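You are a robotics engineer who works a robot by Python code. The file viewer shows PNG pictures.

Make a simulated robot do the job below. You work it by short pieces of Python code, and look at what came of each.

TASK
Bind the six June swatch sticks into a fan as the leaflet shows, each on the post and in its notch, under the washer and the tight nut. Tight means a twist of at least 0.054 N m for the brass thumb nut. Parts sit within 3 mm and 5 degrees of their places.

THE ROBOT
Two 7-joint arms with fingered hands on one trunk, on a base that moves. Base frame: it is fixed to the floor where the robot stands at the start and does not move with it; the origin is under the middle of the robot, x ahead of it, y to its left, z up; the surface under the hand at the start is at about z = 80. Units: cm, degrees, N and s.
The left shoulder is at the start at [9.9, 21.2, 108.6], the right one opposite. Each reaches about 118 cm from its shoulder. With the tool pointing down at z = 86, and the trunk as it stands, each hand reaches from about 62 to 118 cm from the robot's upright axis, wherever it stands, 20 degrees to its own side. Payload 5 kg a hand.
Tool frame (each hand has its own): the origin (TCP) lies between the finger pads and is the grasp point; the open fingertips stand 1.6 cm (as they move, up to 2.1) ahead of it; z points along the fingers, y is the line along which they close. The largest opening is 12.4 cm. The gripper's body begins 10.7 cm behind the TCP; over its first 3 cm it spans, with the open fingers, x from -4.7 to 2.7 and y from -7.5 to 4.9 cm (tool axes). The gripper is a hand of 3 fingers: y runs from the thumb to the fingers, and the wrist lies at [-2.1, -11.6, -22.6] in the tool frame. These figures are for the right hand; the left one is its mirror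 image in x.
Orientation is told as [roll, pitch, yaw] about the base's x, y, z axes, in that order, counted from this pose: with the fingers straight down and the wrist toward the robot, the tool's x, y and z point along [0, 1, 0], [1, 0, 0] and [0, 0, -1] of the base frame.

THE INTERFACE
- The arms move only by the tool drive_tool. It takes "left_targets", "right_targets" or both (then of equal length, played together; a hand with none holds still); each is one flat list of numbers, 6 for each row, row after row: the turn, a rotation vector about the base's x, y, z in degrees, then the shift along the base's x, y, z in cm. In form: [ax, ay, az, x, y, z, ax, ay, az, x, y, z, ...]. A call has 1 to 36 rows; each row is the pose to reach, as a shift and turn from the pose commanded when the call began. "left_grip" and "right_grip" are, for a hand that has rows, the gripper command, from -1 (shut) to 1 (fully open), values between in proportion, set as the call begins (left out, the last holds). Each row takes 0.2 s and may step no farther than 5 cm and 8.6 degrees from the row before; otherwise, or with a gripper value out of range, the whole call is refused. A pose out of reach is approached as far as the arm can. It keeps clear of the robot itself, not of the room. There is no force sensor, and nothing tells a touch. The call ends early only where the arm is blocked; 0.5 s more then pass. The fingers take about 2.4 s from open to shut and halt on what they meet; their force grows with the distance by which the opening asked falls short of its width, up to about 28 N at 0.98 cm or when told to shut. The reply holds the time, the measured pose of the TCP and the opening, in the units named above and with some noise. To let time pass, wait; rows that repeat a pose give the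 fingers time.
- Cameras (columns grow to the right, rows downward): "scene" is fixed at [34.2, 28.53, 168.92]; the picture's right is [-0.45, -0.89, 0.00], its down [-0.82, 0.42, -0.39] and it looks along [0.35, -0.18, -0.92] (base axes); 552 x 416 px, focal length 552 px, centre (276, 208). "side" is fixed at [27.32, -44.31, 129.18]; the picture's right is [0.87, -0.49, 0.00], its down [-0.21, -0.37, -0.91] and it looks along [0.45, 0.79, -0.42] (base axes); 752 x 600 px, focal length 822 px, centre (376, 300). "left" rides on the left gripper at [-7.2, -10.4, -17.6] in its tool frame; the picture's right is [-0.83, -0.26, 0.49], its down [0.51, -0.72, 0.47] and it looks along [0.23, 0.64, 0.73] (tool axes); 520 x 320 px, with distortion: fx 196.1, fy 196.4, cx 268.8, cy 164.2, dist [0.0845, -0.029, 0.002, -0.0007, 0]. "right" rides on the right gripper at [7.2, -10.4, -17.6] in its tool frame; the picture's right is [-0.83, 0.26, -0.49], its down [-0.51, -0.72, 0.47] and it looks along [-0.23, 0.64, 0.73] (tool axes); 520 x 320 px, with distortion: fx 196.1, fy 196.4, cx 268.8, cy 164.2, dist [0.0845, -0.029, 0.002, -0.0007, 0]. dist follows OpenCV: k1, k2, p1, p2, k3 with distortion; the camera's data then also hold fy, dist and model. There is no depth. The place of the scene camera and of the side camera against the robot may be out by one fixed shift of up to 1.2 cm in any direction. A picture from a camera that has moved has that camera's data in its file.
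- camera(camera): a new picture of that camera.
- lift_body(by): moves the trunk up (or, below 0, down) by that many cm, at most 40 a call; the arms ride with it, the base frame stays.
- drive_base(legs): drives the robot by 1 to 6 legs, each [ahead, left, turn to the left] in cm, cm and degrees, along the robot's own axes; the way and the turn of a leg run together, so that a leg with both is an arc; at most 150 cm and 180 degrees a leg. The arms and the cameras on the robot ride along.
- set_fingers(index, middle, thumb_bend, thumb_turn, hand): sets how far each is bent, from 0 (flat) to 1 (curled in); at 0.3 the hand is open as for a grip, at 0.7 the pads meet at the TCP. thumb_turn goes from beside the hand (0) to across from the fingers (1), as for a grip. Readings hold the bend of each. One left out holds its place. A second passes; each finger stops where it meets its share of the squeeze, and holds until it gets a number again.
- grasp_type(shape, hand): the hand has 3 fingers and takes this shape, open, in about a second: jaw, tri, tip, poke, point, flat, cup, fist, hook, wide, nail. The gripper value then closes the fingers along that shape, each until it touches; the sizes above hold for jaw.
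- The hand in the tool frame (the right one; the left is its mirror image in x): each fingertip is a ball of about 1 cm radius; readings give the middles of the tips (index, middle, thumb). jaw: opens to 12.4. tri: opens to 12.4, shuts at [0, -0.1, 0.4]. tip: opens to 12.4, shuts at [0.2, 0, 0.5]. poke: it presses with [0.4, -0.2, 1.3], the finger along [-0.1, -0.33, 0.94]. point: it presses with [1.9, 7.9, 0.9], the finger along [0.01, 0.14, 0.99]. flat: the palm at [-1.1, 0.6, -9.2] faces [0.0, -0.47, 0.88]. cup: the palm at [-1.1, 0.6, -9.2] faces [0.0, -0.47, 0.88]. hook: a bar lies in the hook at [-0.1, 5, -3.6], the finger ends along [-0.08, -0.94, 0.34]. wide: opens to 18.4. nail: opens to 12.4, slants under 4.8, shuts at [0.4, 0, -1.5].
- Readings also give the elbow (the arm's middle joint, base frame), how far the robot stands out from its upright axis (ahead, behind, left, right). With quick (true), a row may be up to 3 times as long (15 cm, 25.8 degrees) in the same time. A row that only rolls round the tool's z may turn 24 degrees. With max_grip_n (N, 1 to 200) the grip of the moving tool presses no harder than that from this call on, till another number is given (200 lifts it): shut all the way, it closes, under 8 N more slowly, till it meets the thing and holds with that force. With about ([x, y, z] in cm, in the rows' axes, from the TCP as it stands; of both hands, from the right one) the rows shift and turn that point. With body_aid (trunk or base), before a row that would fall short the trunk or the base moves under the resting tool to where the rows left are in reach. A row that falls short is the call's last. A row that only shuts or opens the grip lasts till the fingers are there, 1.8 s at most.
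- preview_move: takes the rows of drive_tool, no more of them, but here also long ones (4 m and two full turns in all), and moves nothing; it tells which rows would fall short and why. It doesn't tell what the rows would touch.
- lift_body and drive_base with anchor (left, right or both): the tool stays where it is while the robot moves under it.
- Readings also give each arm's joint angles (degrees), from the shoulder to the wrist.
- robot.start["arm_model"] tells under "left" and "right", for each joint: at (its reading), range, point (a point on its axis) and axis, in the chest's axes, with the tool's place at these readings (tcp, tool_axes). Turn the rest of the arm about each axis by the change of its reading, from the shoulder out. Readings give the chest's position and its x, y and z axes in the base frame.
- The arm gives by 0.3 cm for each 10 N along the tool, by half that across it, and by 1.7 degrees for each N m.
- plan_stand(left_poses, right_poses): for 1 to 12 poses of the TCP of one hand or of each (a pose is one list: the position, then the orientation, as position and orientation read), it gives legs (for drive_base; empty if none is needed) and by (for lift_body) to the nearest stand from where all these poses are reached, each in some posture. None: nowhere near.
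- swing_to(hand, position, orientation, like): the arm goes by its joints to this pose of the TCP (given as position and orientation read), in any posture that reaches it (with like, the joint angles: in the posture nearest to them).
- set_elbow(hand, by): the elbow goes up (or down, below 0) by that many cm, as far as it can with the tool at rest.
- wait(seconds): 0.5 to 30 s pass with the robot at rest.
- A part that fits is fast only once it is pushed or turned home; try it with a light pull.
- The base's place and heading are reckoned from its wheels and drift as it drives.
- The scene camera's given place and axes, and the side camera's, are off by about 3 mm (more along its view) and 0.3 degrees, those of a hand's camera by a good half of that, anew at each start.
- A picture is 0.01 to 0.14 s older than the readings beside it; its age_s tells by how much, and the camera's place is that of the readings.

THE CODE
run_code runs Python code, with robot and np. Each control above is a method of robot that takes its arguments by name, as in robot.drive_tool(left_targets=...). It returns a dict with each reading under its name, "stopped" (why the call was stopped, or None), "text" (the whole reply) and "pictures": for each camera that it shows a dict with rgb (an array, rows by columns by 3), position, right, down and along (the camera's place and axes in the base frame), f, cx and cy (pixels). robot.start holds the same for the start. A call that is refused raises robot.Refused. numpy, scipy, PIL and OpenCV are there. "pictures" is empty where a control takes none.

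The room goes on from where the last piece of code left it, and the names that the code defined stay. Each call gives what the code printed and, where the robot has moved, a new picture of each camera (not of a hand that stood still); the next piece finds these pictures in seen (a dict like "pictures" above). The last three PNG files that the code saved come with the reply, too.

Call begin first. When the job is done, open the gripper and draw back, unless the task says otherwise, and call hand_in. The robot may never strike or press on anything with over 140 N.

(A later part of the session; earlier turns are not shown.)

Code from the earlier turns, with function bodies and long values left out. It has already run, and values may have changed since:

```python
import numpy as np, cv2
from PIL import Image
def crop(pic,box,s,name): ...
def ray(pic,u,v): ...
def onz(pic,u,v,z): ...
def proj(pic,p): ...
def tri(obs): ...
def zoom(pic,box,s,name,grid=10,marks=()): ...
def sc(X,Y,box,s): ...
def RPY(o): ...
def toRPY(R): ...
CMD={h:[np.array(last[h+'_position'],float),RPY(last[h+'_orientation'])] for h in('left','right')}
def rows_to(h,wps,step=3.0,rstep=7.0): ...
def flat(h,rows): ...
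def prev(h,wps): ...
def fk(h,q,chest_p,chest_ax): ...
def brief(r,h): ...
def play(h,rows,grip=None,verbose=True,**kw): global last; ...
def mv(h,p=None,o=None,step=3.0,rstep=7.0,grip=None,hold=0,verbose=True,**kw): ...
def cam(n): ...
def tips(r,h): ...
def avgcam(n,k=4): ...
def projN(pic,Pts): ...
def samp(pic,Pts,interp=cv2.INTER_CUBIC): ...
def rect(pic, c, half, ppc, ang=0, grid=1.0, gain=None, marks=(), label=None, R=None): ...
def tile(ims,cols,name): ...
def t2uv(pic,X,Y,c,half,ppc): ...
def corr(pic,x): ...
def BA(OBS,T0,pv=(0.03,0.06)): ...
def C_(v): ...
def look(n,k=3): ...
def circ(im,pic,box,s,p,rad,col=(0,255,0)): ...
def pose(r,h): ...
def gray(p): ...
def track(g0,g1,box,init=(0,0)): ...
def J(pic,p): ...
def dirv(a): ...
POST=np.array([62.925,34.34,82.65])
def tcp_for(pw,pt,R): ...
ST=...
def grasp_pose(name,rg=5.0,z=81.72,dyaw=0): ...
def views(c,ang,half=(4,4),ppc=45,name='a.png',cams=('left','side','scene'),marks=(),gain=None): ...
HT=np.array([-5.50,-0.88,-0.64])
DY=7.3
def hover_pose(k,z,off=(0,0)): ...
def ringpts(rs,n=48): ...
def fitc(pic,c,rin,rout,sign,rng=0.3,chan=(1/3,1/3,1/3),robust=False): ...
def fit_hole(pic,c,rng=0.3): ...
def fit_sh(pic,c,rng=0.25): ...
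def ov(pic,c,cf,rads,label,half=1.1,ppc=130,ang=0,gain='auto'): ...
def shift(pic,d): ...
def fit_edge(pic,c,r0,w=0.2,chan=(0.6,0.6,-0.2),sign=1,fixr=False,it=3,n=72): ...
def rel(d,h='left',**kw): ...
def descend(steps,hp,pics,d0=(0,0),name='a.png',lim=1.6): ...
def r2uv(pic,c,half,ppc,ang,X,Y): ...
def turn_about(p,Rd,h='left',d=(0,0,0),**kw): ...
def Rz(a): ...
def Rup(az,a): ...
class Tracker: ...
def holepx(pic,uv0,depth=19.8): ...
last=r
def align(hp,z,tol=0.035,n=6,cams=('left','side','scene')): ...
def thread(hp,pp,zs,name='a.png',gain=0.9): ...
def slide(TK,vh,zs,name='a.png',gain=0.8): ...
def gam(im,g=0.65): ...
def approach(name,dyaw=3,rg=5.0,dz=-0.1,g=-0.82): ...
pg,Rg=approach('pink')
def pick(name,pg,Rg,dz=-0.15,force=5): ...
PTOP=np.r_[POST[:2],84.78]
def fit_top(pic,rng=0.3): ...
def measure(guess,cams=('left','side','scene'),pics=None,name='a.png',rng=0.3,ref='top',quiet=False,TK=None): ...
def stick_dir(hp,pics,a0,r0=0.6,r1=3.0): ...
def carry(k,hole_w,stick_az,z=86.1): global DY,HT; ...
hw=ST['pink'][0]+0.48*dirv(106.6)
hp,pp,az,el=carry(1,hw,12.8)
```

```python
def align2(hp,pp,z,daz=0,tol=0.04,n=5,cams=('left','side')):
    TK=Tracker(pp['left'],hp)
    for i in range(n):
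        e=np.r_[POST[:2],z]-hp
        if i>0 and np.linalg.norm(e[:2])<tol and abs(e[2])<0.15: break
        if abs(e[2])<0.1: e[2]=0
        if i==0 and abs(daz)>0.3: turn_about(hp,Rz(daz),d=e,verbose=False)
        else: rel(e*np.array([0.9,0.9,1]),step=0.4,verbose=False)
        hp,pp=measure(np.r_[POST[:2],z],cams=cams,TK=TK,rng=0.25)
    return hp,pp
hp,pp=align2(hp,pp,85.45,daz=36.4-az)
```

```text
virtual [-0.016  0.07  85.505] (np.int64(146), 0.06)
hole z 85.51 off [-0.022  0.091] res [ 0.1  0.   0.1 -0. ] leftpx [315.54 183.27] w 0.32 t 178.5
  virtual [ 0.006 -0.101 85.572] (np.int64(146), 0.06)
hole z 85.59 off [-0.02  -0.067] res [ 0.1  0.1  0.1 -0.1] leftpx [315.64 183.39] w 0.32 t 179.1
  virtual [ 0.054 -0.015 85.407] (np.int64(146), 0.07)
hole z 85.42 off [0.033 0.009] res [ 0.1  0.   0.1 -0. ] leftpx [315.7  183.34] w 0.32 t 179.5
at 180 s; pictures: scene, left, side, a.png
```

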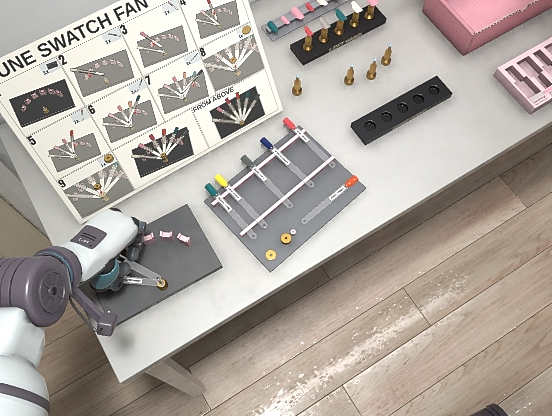

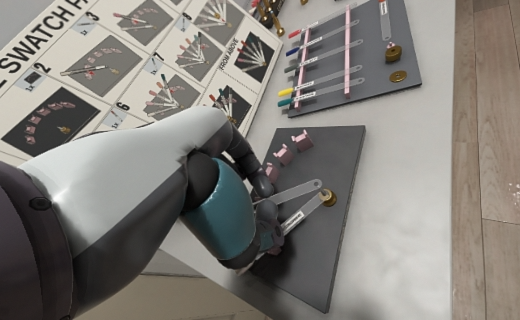

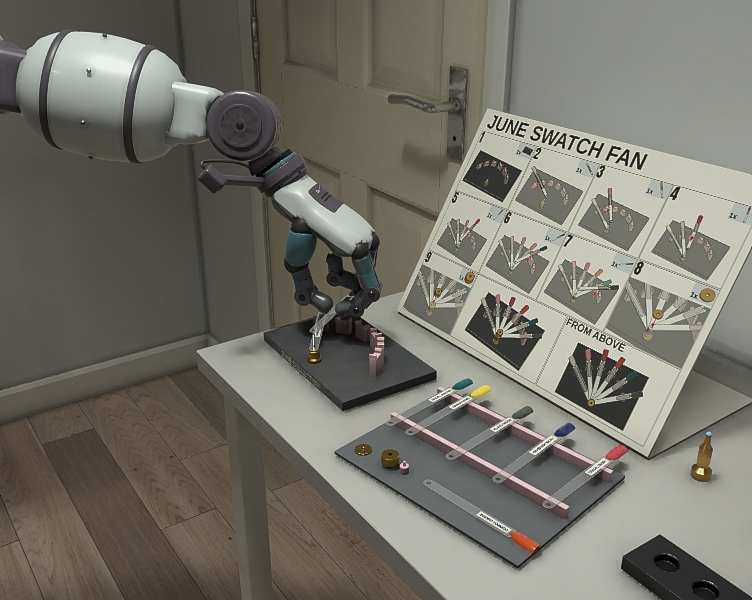

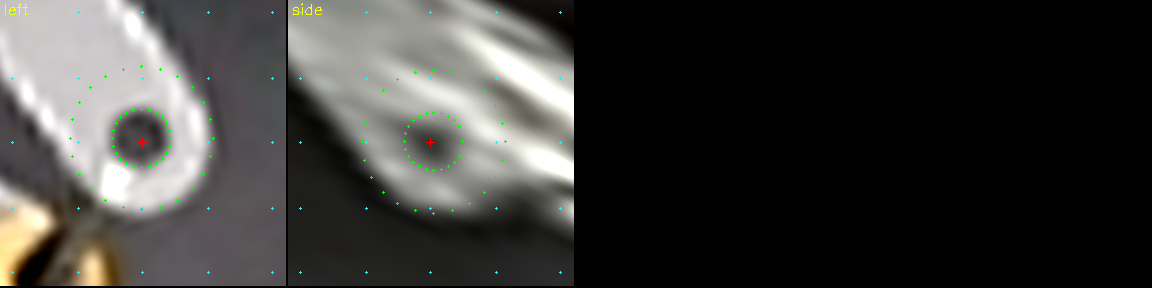

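```python
vh,TK=thread(hp,pp,[85.2,85.05,84.9,84.85,84.7,84.5],'b.png',gain=0.8)
```

```text
virtual [ 0.029  0.001 85.198] (np.int64(149), 0.05) 0.32 180.0
virtual [-0.005 -0.074 85.002] (np.int64(149), 0.06) 0.32 180.7
virtual [-0.057  0.07  84.871] (np.int64(149), 0.08) 0.32 181.3
virtual [ 0.023  0.026 84.851] (np.int64(149), 0.07) 0.32 181.7
virtual [ 0.035  0.01  84.805] (np.int64(149), 0.07) 0.32 182.1
virtual [-0.057 -0.022 84.363] (np.int64(149), 0.08) 0.32 183.0
at 183 s; pictures: scene, left, side, b.png
```

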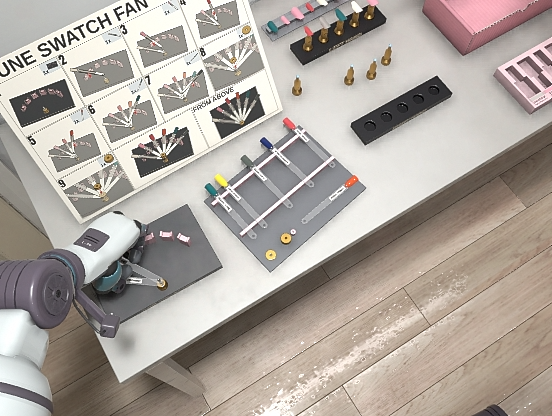

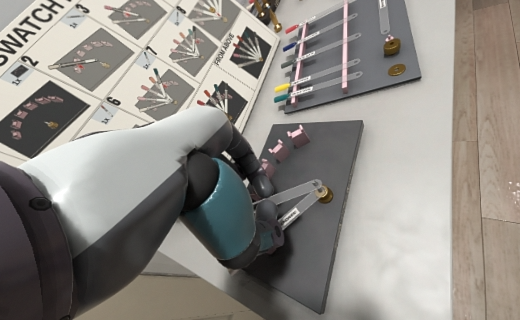

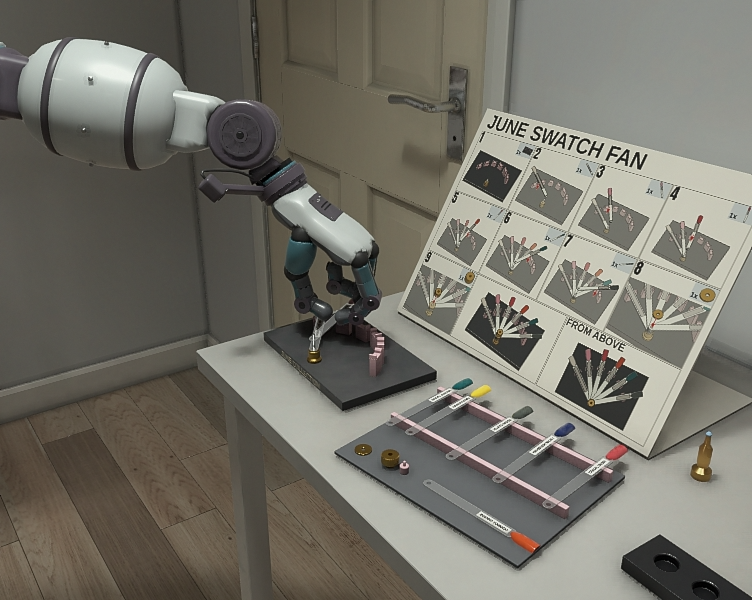

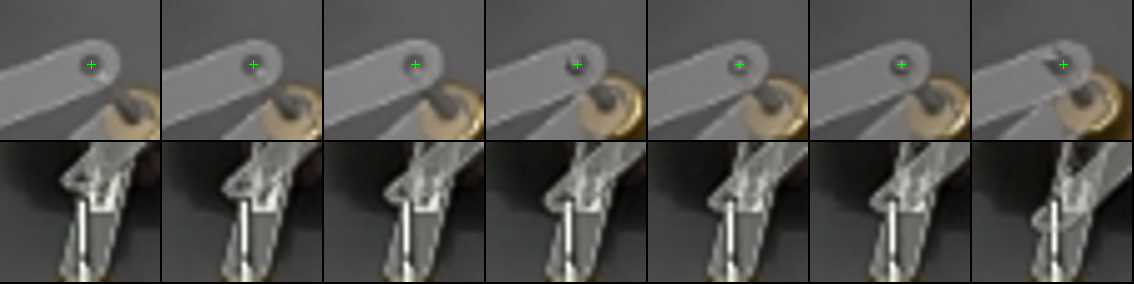

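```python
def check(k,z,pq=None,name='c.png'):
    pq=pq or {}
    for n in('left','side','scene'):
        if n not in pq: pq[n]=look(n)
    a=58.4-22*k
    tile([rect(pq[n],np.r_[POST[:2],z]+dirv(a)*5.5,(8.5,3),55,ang=a,label=n) for n in pq],3,name); return pq
vh,pq=slide(TK,vh,[84.0,83.6])
pq=check(1,vh[2],pq); stick_dir(np.r_[POST[:2],vh[2]],pq,36.4,r0=2.0,r1=3.6)
```

```text
virtual [ 0.036 -0.078 84.1  ] (np.int64(149), 0.1) 0.32 183.7
virtual [-0.01  -0.007 83.562] (np.int64(148), 0.11) 0.32 184.8
dir 34.4 pitch -0.1 {'left': array([120.21,  34.65,   0.07]), 'side': array([87.17, 34.4 ,  0.12]), 'scene': array([136.38,  34.15,   0.07])}
at 185 s; pictures: scene, left, side, a.png, c.png
```

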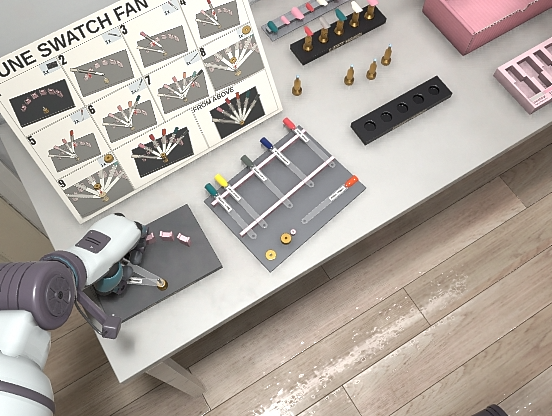

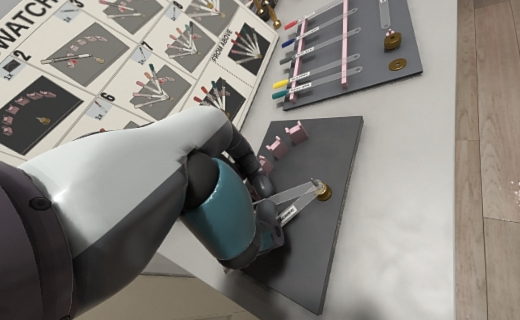

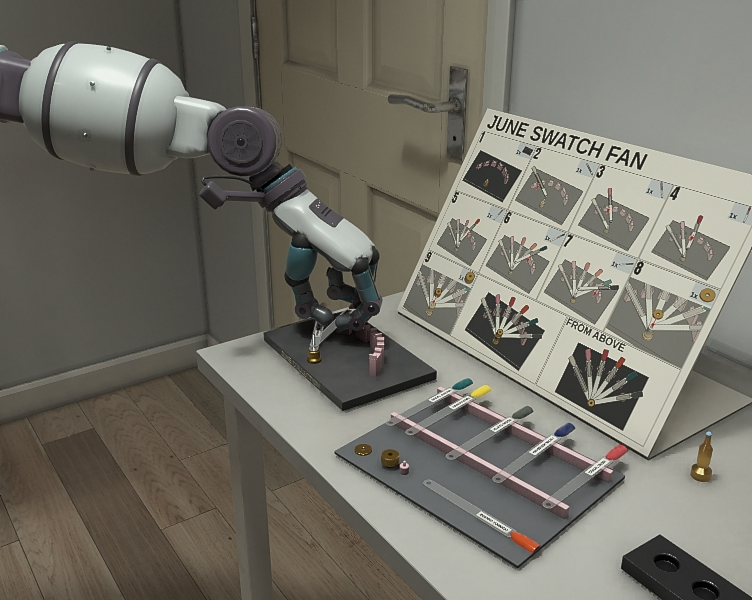

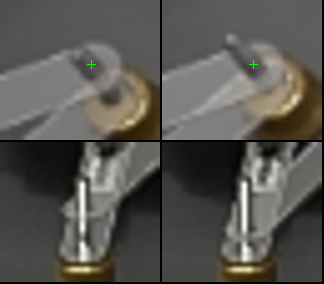

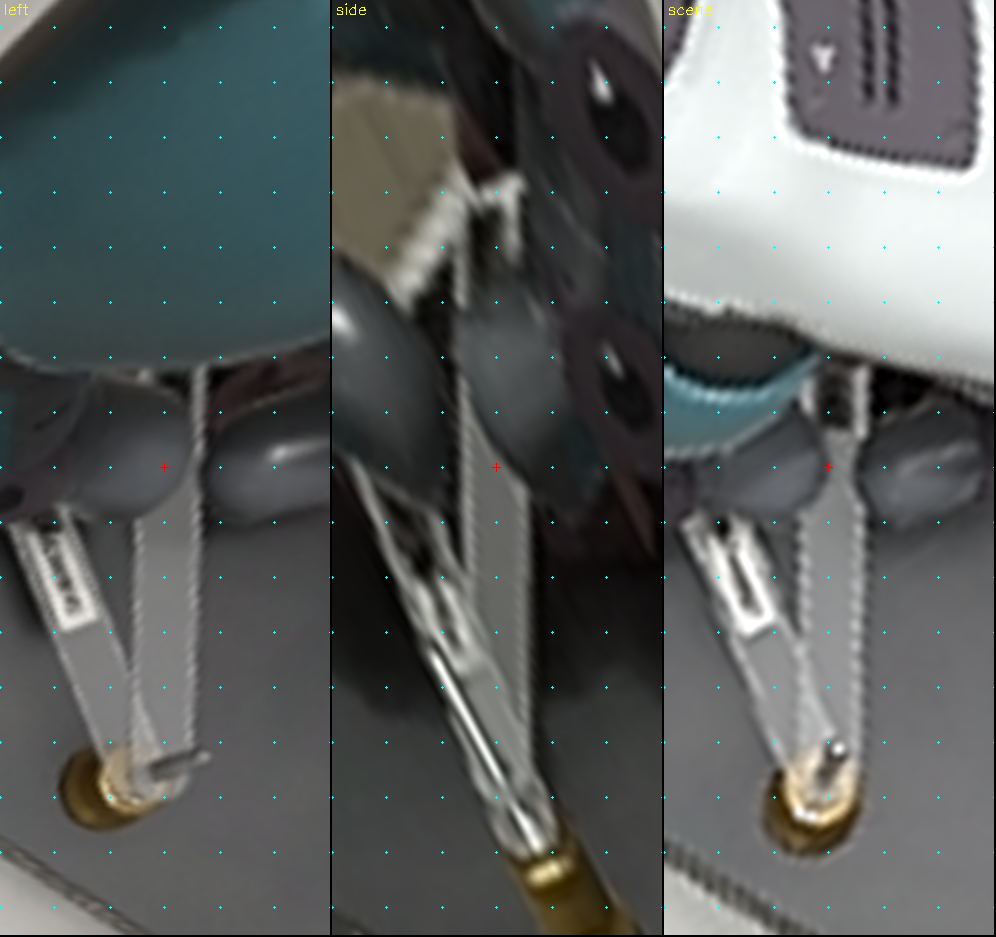

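```python
def finish(k,TK,vh,zs,daz=0,g=-0.76):
    if abs(daz)>0.2: turn_about(vh,Rz(daz),verbose=False); vh,_=TK(look('left',2))
    vh,pq=slide(TK,vh,zs)
    r=mv('left',grip=g,hold=2); S1=look('side')
    rel([0,0,1.0],step=0.25,verbose=False); rel([0,0,4],step=1.0)
    pq=check(k,82.8+0.2*k)
    u,v=proj(pq['side'],POST).astype(int)
    tile([gam(zoom(p,(u-25,v-65,u+85,v+30),5,None)) for p in(S1,pq['side'])],2,'b.png')
finish(1,TK,vh,[83.3,83.08],daz=0.8)
```

```text
virtual [-0.05  -0.017 83.33 ] (np.int64(147), 0.15) 0.29 186.1
virtual [ 0.006 -0.021 83.078] (np.int64(146), 0.17) 0.29 186.7
t=188.3 pos=[67.51, 37.55, 82.47] ori=[0.1, 0.2, -44.9] w=1.35 bend=[0.73, 0.93, 0.5, 1.0] stop=None
t=190.6 pos=[67.48, 37.64, 87.56] ori=[0.1, 0.1, -44.9] w=1.35 bend=[0.73, 0.93, 0.5, 1.0] stop=None
at 191 s; pictures: scene, left, side, a.png, c.png, b.png
```

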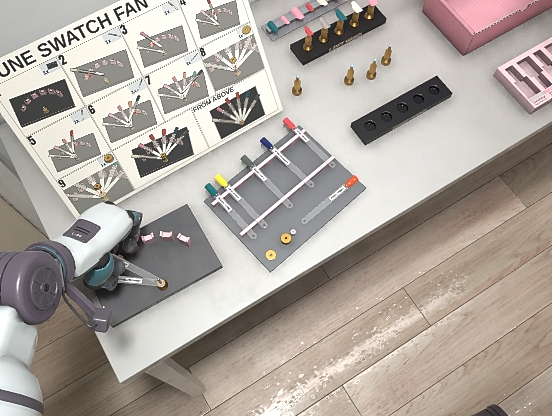

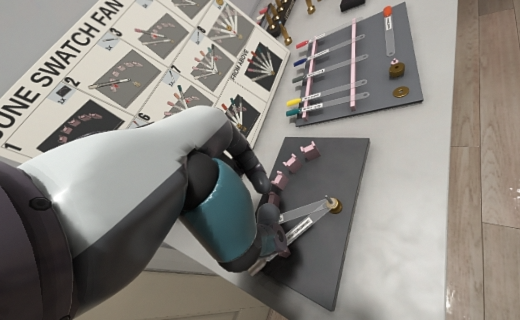

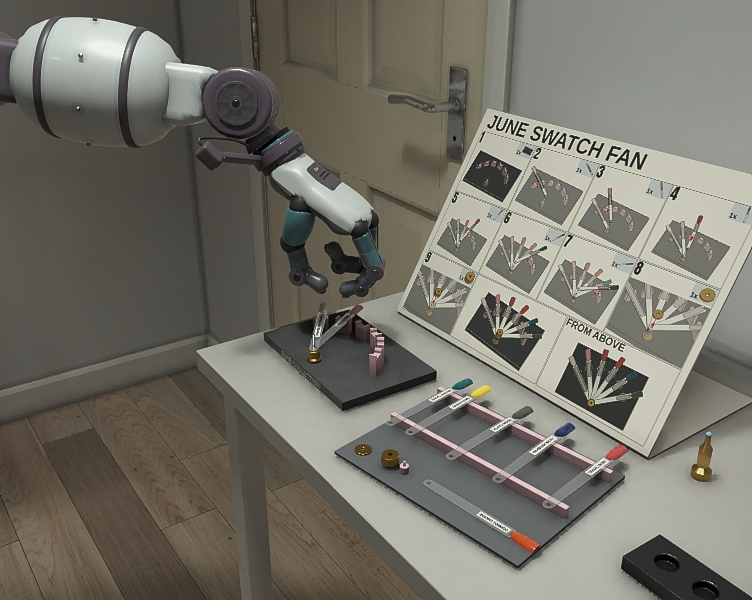

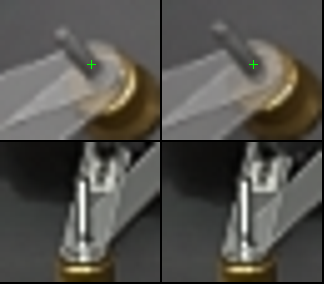

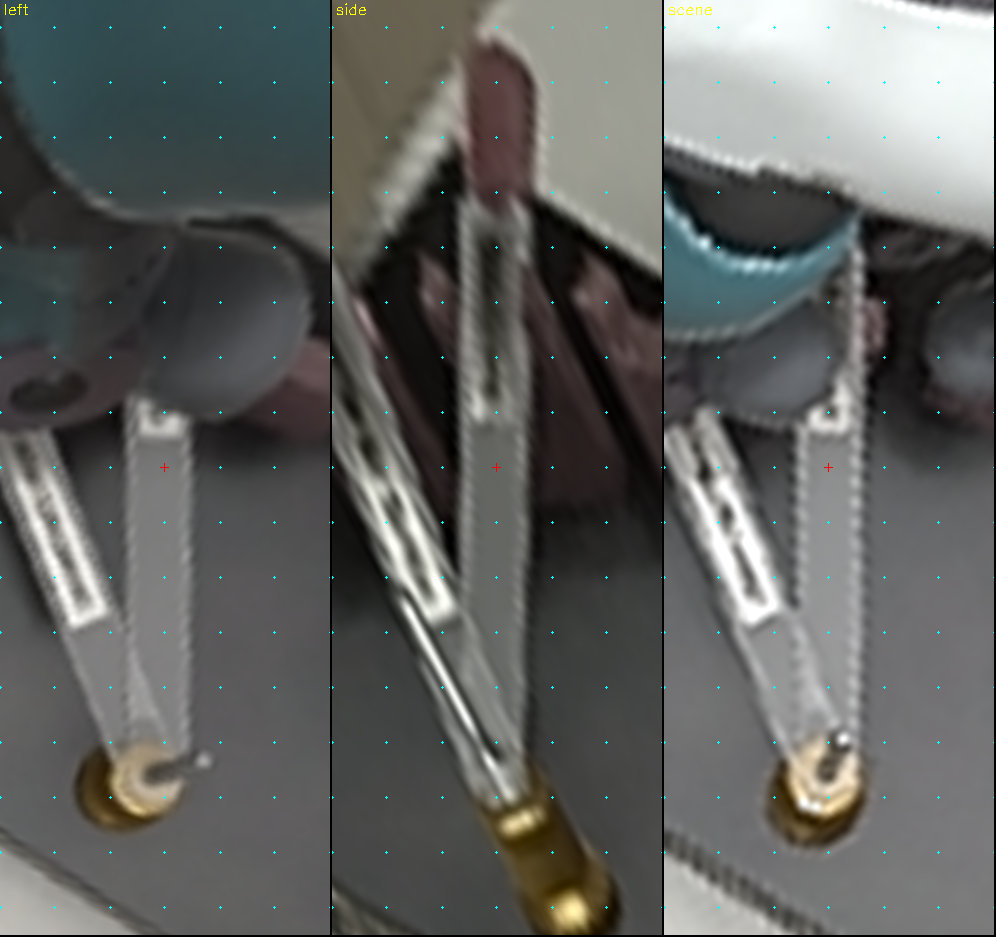

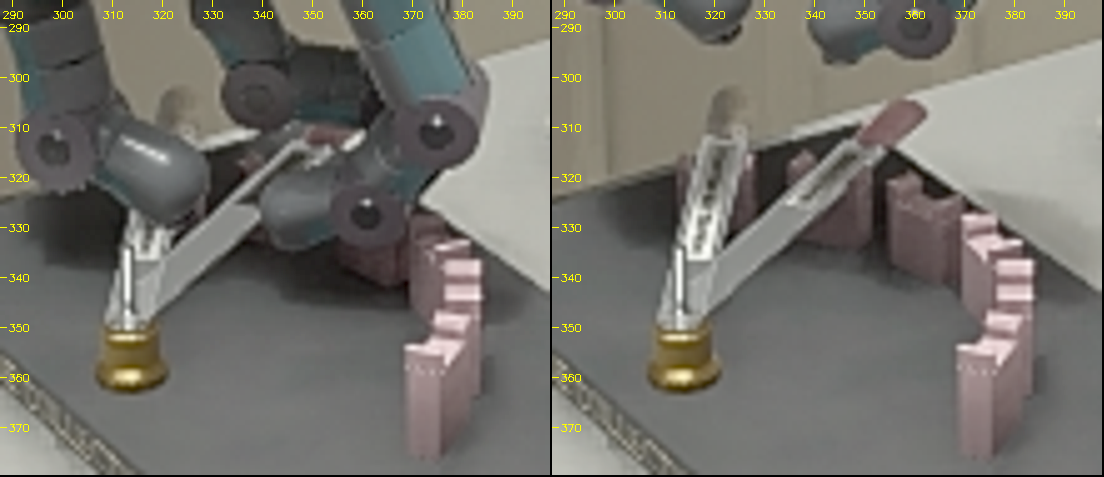

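```python
pg,Rg=approach('coral',dyaw=6)
```

```text
t=195.6 pos=[74.71, 0.65, 81.97] ori=[-0.3, 0.1, -69.1] w=1.08 bend=[0.73, 0.93, 0.5, 1.0] stop=None
[74.707  0.774 81.28 ] [[-0.62, 1.53, -1.39], [1.29, -0.4, -5.79], [-0.29, -1.67, -1.51]] [-37.8, 143.5, 63.0, 101.9, 108.9, -34.6, -14.2]
at 196 s; pictures: scene, left, side, a.png
```

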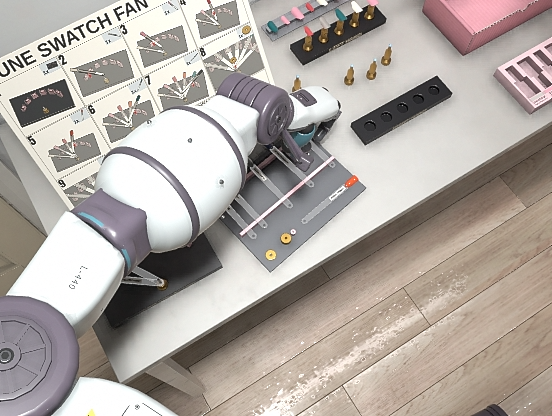

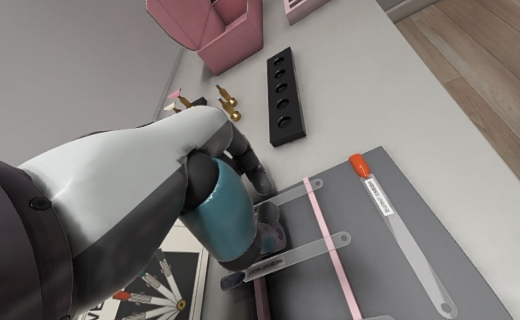

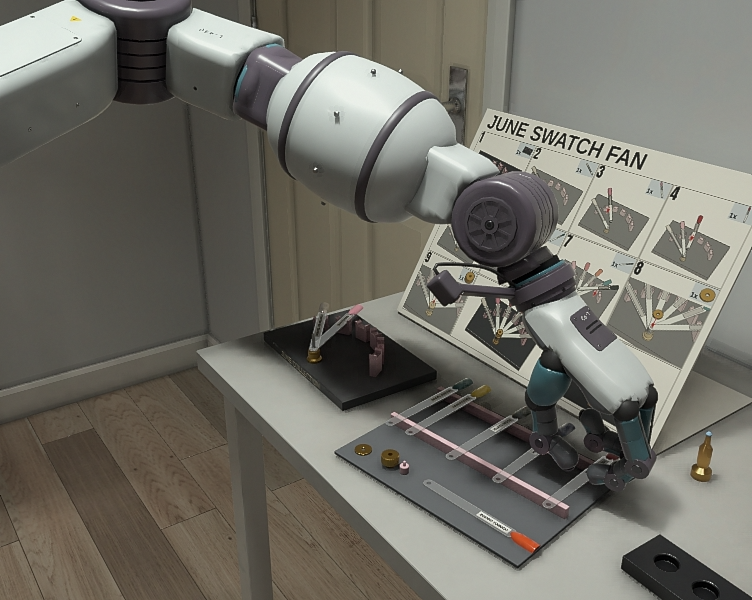

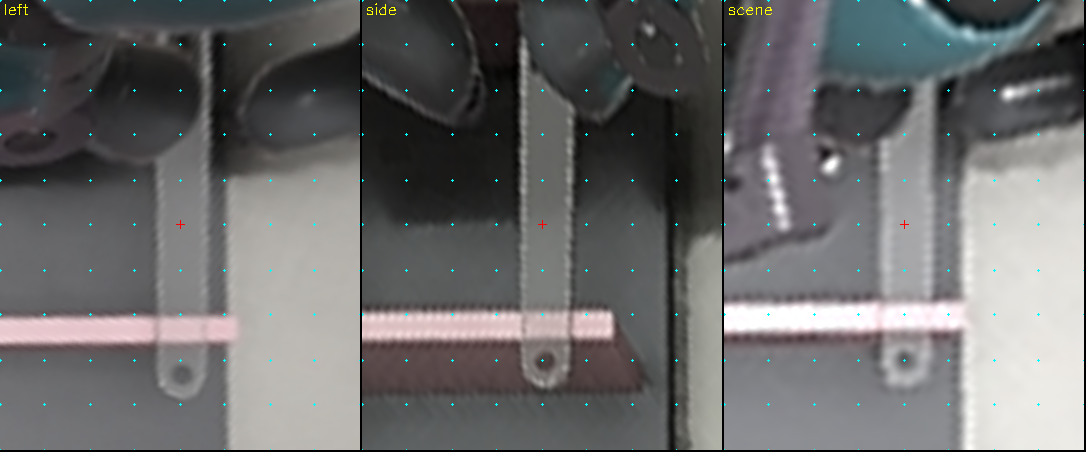

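```python
p3=pick('coral',pg,Rg,dz=-0.12)
```

```text
t=196.6 pos=[74.69, 0.67, 81.21] ori=[-0.2, 0.1, -69.1] w=1.08 bend=[0.73, 0.93, 0.5, 1.0] stop=None
t=198.2 pos=[74.69, 0.67, 81.26] ori=[-0.2, 0.1, -69.1] w=0.24 bend=[0.74, 0.99, 0.51, 1.0] stop=None
[[-0.6, 1.07, -1.46], [1.24, -0.41, -6.77], [-0.36, -1.34, -1.65]]
t=200.1 pos=[74.77, 0.75, 84.31] ori=[-0.2, 0.1, -69.1] w=0.24 bend=[0.75, 0.99, 0.51, 1.0] stop=None
[[-0.6, 1.07, -1.46], [1.24, -0.34, -6.89], [-0.36, -1.34, -1.65]]
at 200 s; pictures: scene, left, side, a.png
```

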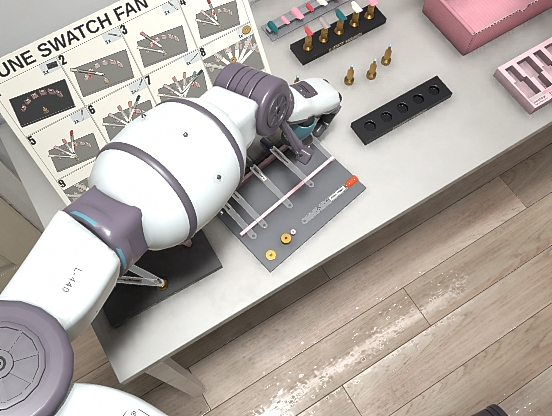

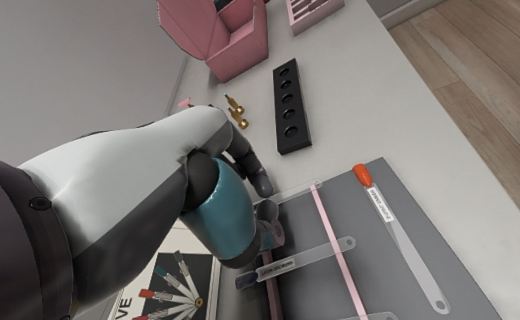

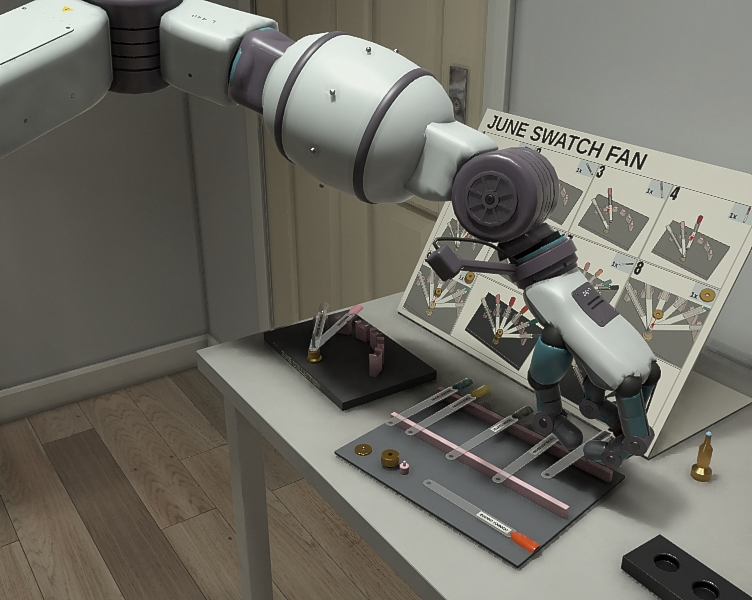

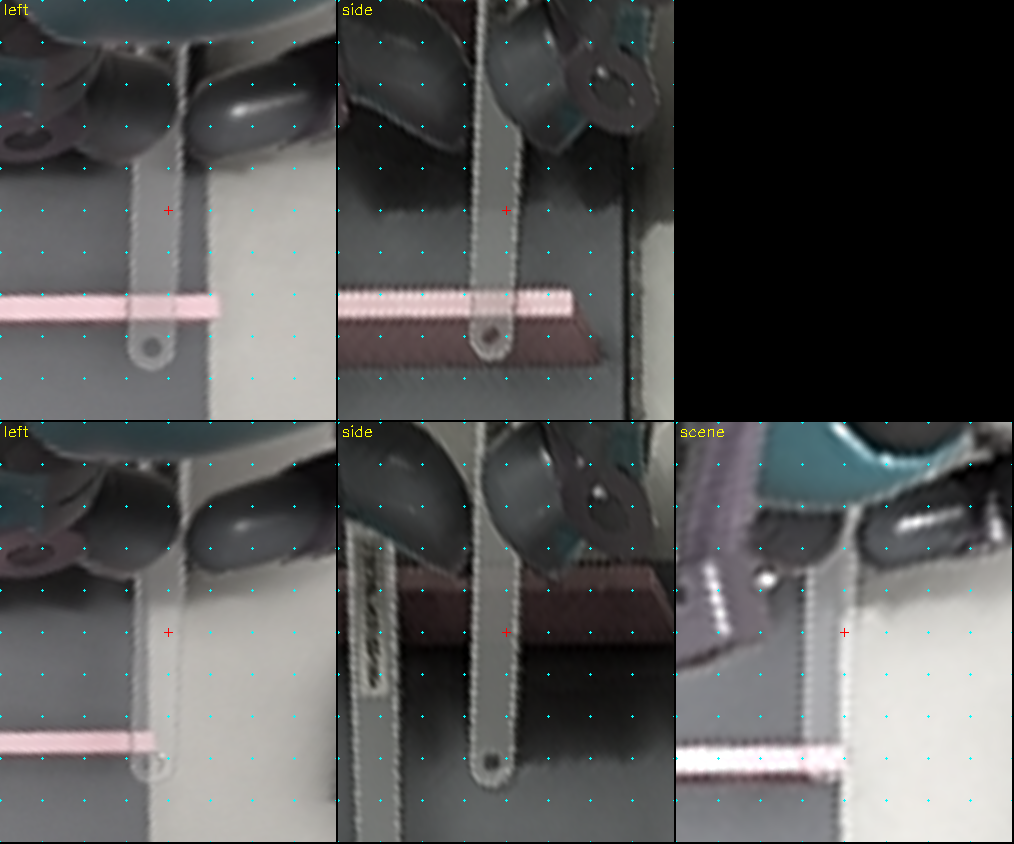

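```python
hw=ST['coral'][0]+0.38*dirv(104.9); hw[2]=85.0
hp,pp,az,el=carry(2,hw,13.2,z=86.3)
```

```text
HT [-5.483 -0.821 -0.72 ] DY 7.700000000000021
t=206.3 pos=[68.23, 35.67, 85.52] ori=[-0.3, 0.1, -68.0] w=0.18 bend=[0.74, 0.99, 0.51, 1.0] stop=None
[-34.4, 107.0, 64.8, 104.6, 120.9, -55.3, -48.1]
left cam corr [ 0.206 -0.01   0.   ] 70.03
hole z 85.92 off [-0.202  0.09 ] res [ 0.2 -0.8  0.9  0.  -0.5  0.7] leftpx [317.56 185.99] w 0.18 t 206.3
dir 11.1 pitch -0.9 {'left': array([104.81,   9.4 ,   0.07]), 'side': array([42.96,  7.65, -0.15]), 'scene': array([125.9 ,  13.4 ,  -0.15])}
at 206 s; pictures: scene, left, side, a.png, c.png
```

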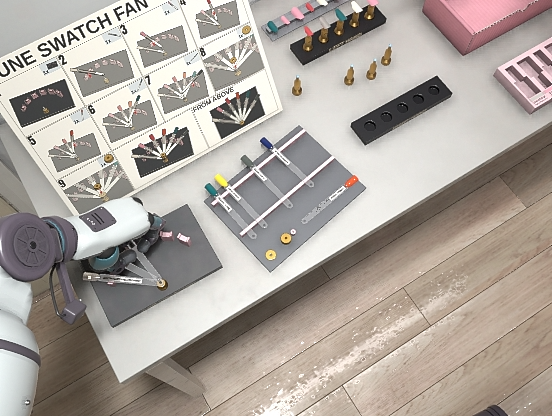

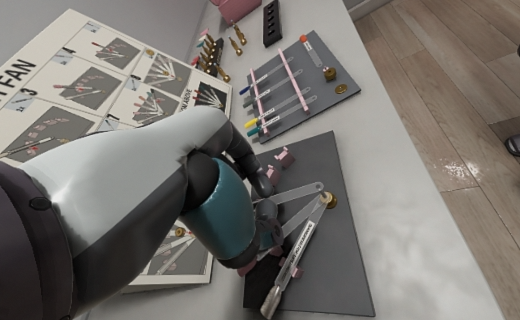

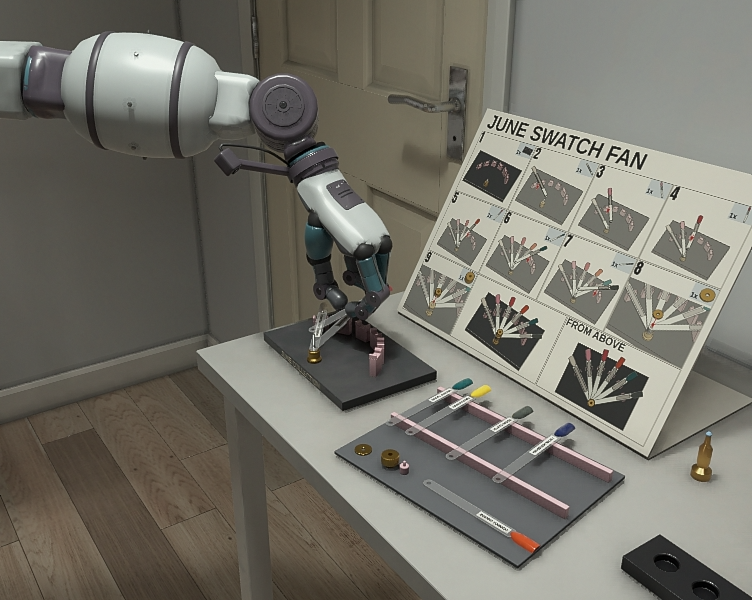

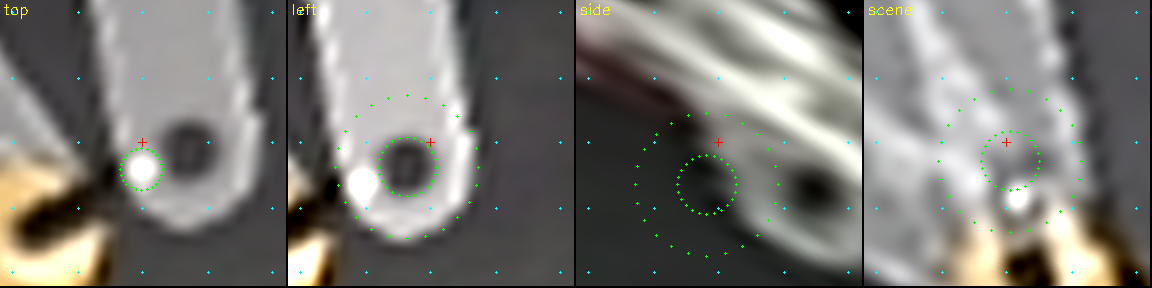

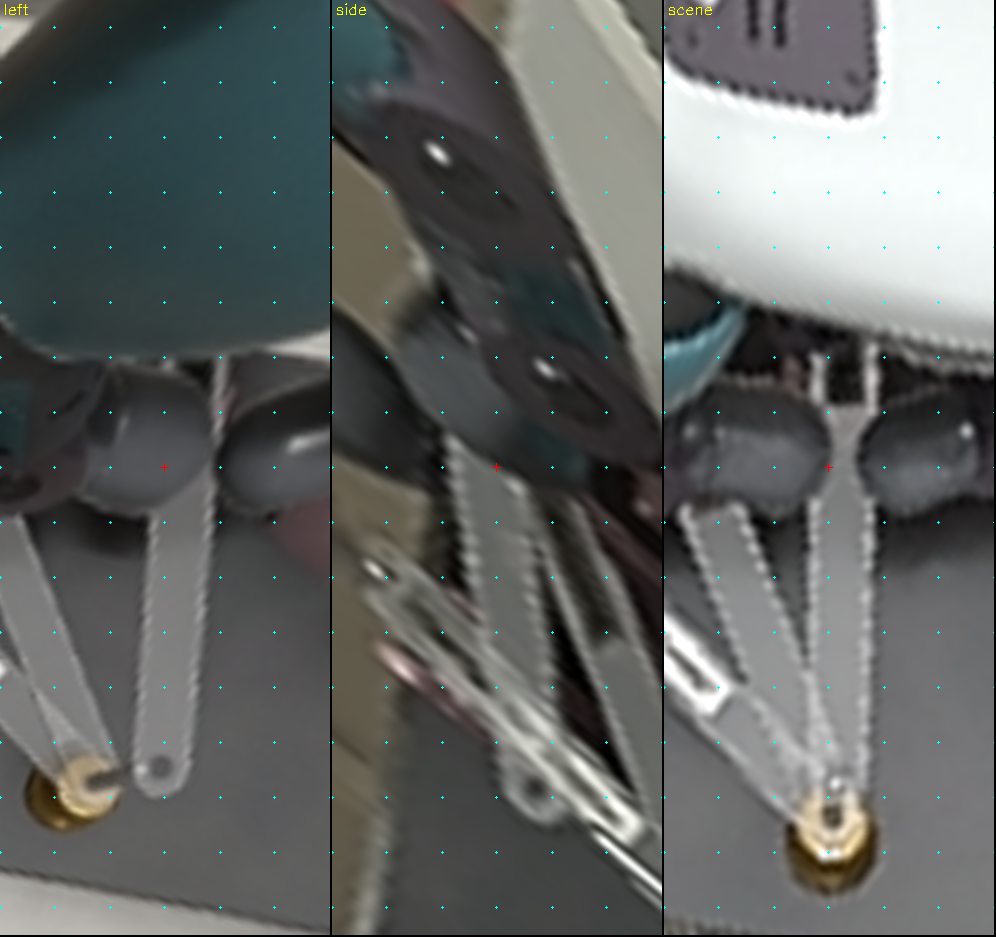

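```python
hp,pp=measure(np.r_[POST[:2]+[-0.2,0.35],85.5],pics=pp,ref=None)
az,el=stick_dir(hp,pp,14.4,r0=1.8,r1=4.2)
print(last['left_fingertips'])
u,v=proj(pp['side'],POST).astype(int)
Image.fromarray(gam(zoom(pp['side'],(u-25,v-75,u+85,v+15),9,None))).save('b.png')
```

```text
hole z 85.54 off [-0.029 -0.071] res [-0.5 -0.5  0.2  0.2 -0.2  0.5] leftpx [317.6  186.03] w 0.18 t 206.3
dir 13.9 pitch 8.0 {'left': array([120.06,   9.9 ,   0.05]), 'side': array([106.33,  24.4 ,  -0.03]), 'scene': array([167.35,  13.65,   0.02])}
[[-0.66, 1.14, -1.33], [1.13, -0.27, -6.91], [-0.21, -1.31, -1.68]]
at 206 s; pictures: a.png, b.png
```

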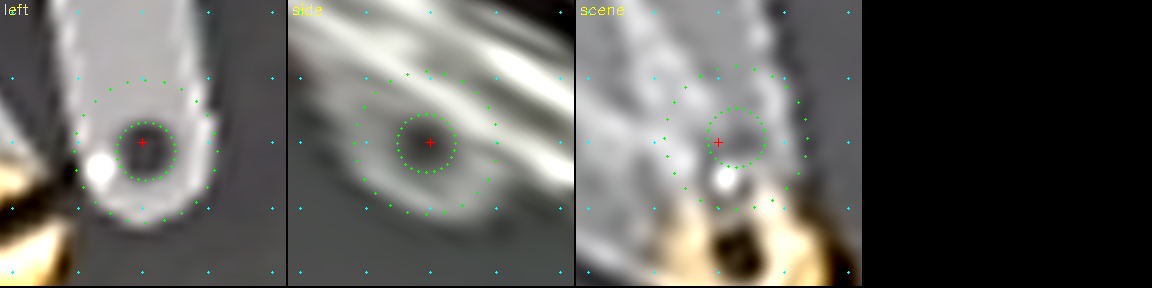

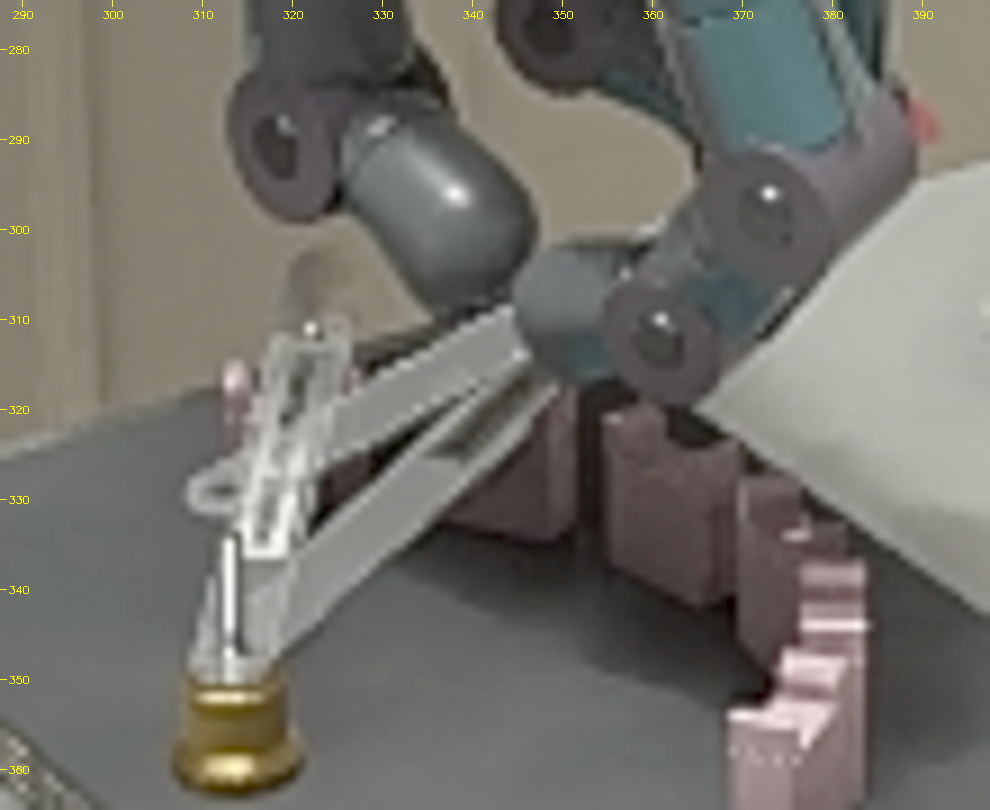

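```python
turn_about(hp,Rup(14.4,-6.5)@Rz(0.5),d=[0,0.05,0.5],rstep=3)
hp,pp=measure(np.r_[POST[:2],86.0],cams=('left','side'))
pp['scene']=look('scene'); az,el=stick_dir(hp,pp,14.4,r0=1.8,r1=4.0)
_=check(2,hp[2],pp)
```

```text
t=207.4 pos=[68.18, 35.58, 85.48] ori=[-6.4, 0.8, -67.6] w=0.14 bend=[0.74, 0.99, 0.52, 1.0] stop=None
left cam corr [-0.002  0.222  0.   ] 86.33
hole z 86.09 off [-0.104 -0.117] res [-0.3 -0.1 -0.2  0.1] leftpx [317.81 185.18] w 0.14 t 207.4
dir 15.4 pitch 1.5 {'left': array([104.83,  14.65,   0.02]), 'side': array([114.33,  17.65,  -0.08]), 'scene': array([160.54,  15.4 ,  -0.03])}
at 207 s; pictures: scene, left, side, a.png, c.png
```

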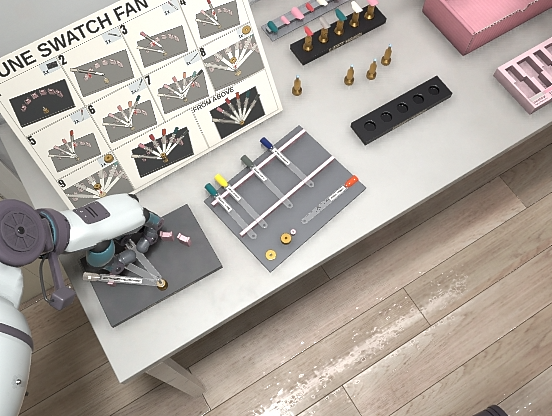

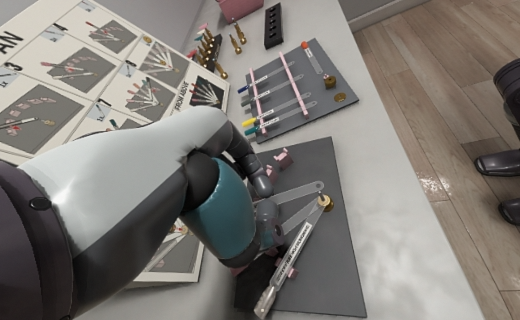

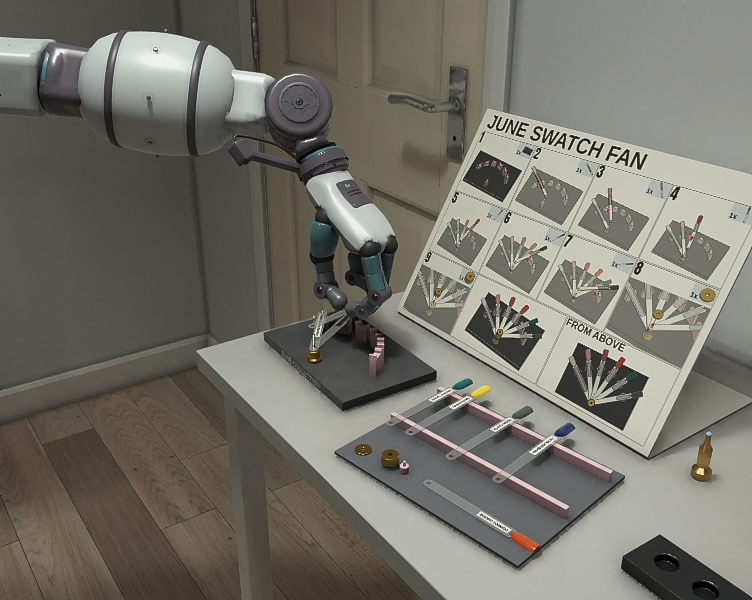

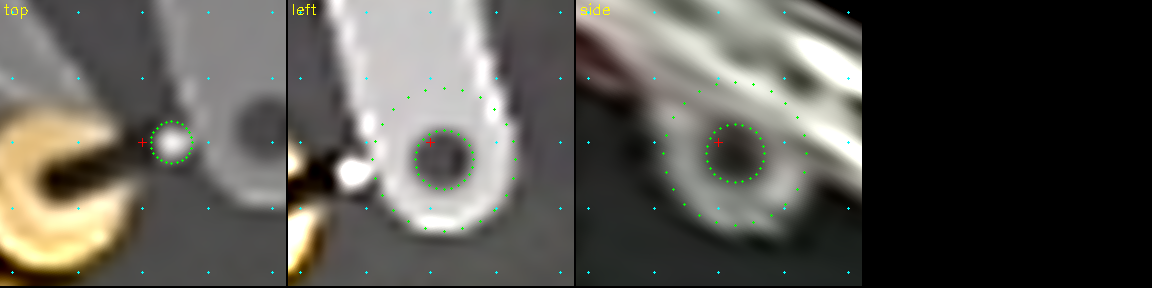

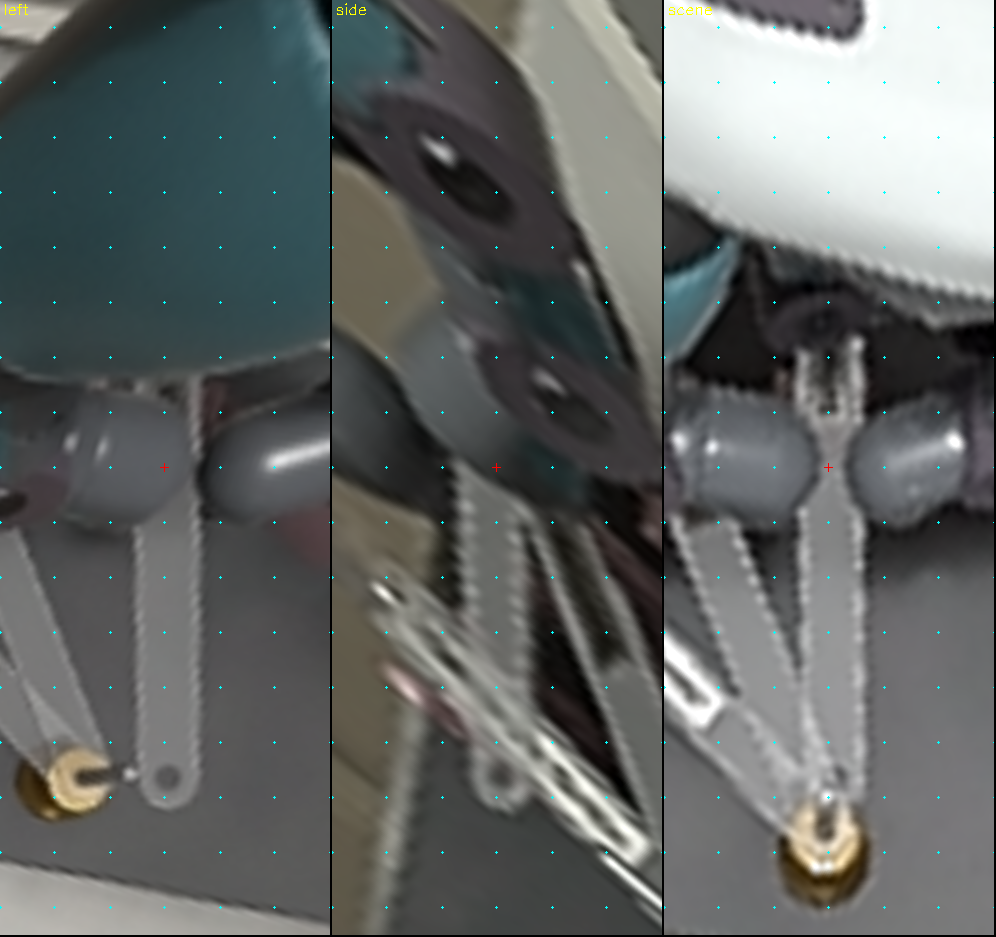

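```python
_measure=measure
def measure(guess,**kw):
    p,pics=_measure(guess,**kw)
    h,q=fit_hole(pics['left'],p,0.12); print('   on left ray',h-np.r_[POST[:2],0])
    return 0.7*h+0.3*p,pics
hp,pp=measure(hp,pics={n:pp[n] for n in('left','side')},cams=('left','side'),ref=None)
hp,pp=align2(hp,pp,85.45,daz=14.4-15.0)
```

```text
hole z 86.09 off [-0.105 -0.111] res [-0.2 -0.1 -0.2  0.1] leftpx [317.81 185.23] w 0.14 t 207.4
   on left ray [-0.131 -0.097 86.089]
  virtual [ 0.045 -0.014 85.445] (np.int64(79), 0.06)
hole z 85.45 off [0.024 0.004] res [ 0.  0.  0. -0.] leftpx [317.97 185.34] w 0.14 t 208.3
   on left ray [ 0.022  0.002 85.453]
at 208 s; pictures: scene, left, side, a.png
```

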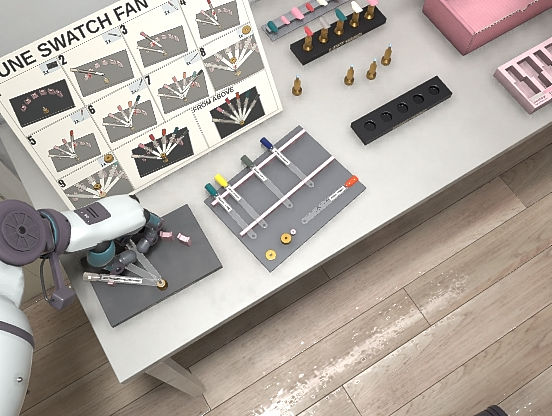

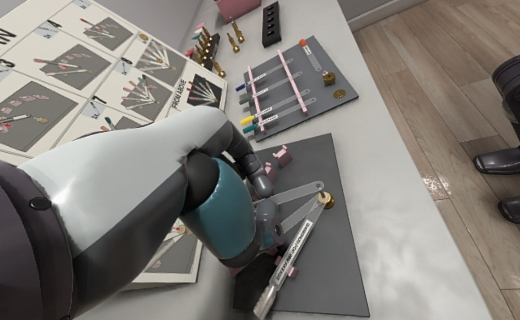

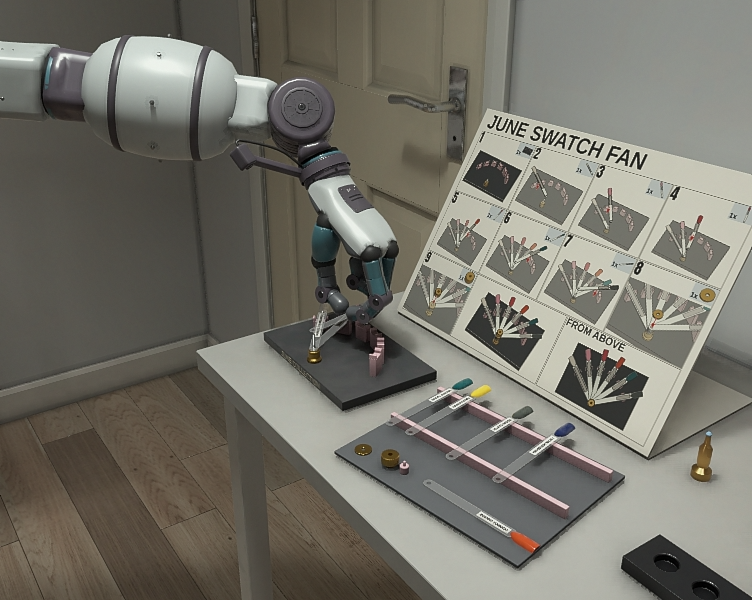

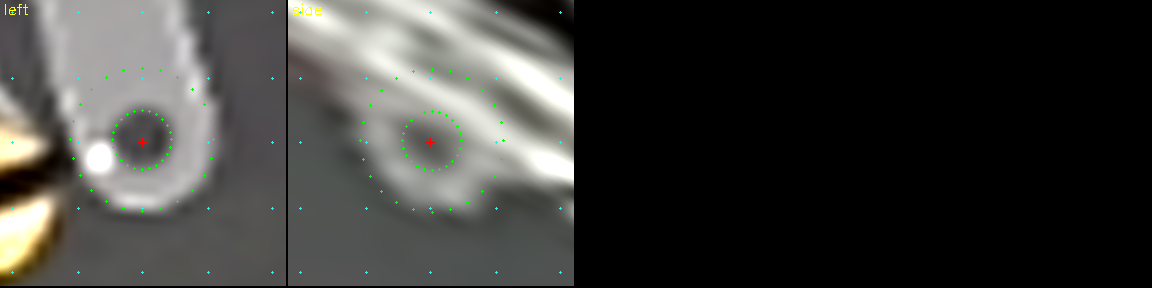

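```python
vh,TK=thread(hp,pp,[85.2,85.0,84.85,84.7,84.5],'b.png',gain=0.8)
```

```text
virtual [ 0.004 -0.029 85.217] (np.int64(81), 0.05) 0.14 209.0
virtual [ 0.006 -0.029 84.914] (np.int64(81), 0.05) 0.15 209.4
virtual [ 0.002 -0.022 84.91 ] (np.int64(81), 0.06) 0.15 209.7
virtual [ 0.031  0.07  84.763] (np.int64(81), 0.06) 0.15 210.2
virtual [ 0.     0.058 84.568] (np.int64(81), 0.08) 0.15 210.8
at 211 s; pictures: scene, left, side, b.png
```

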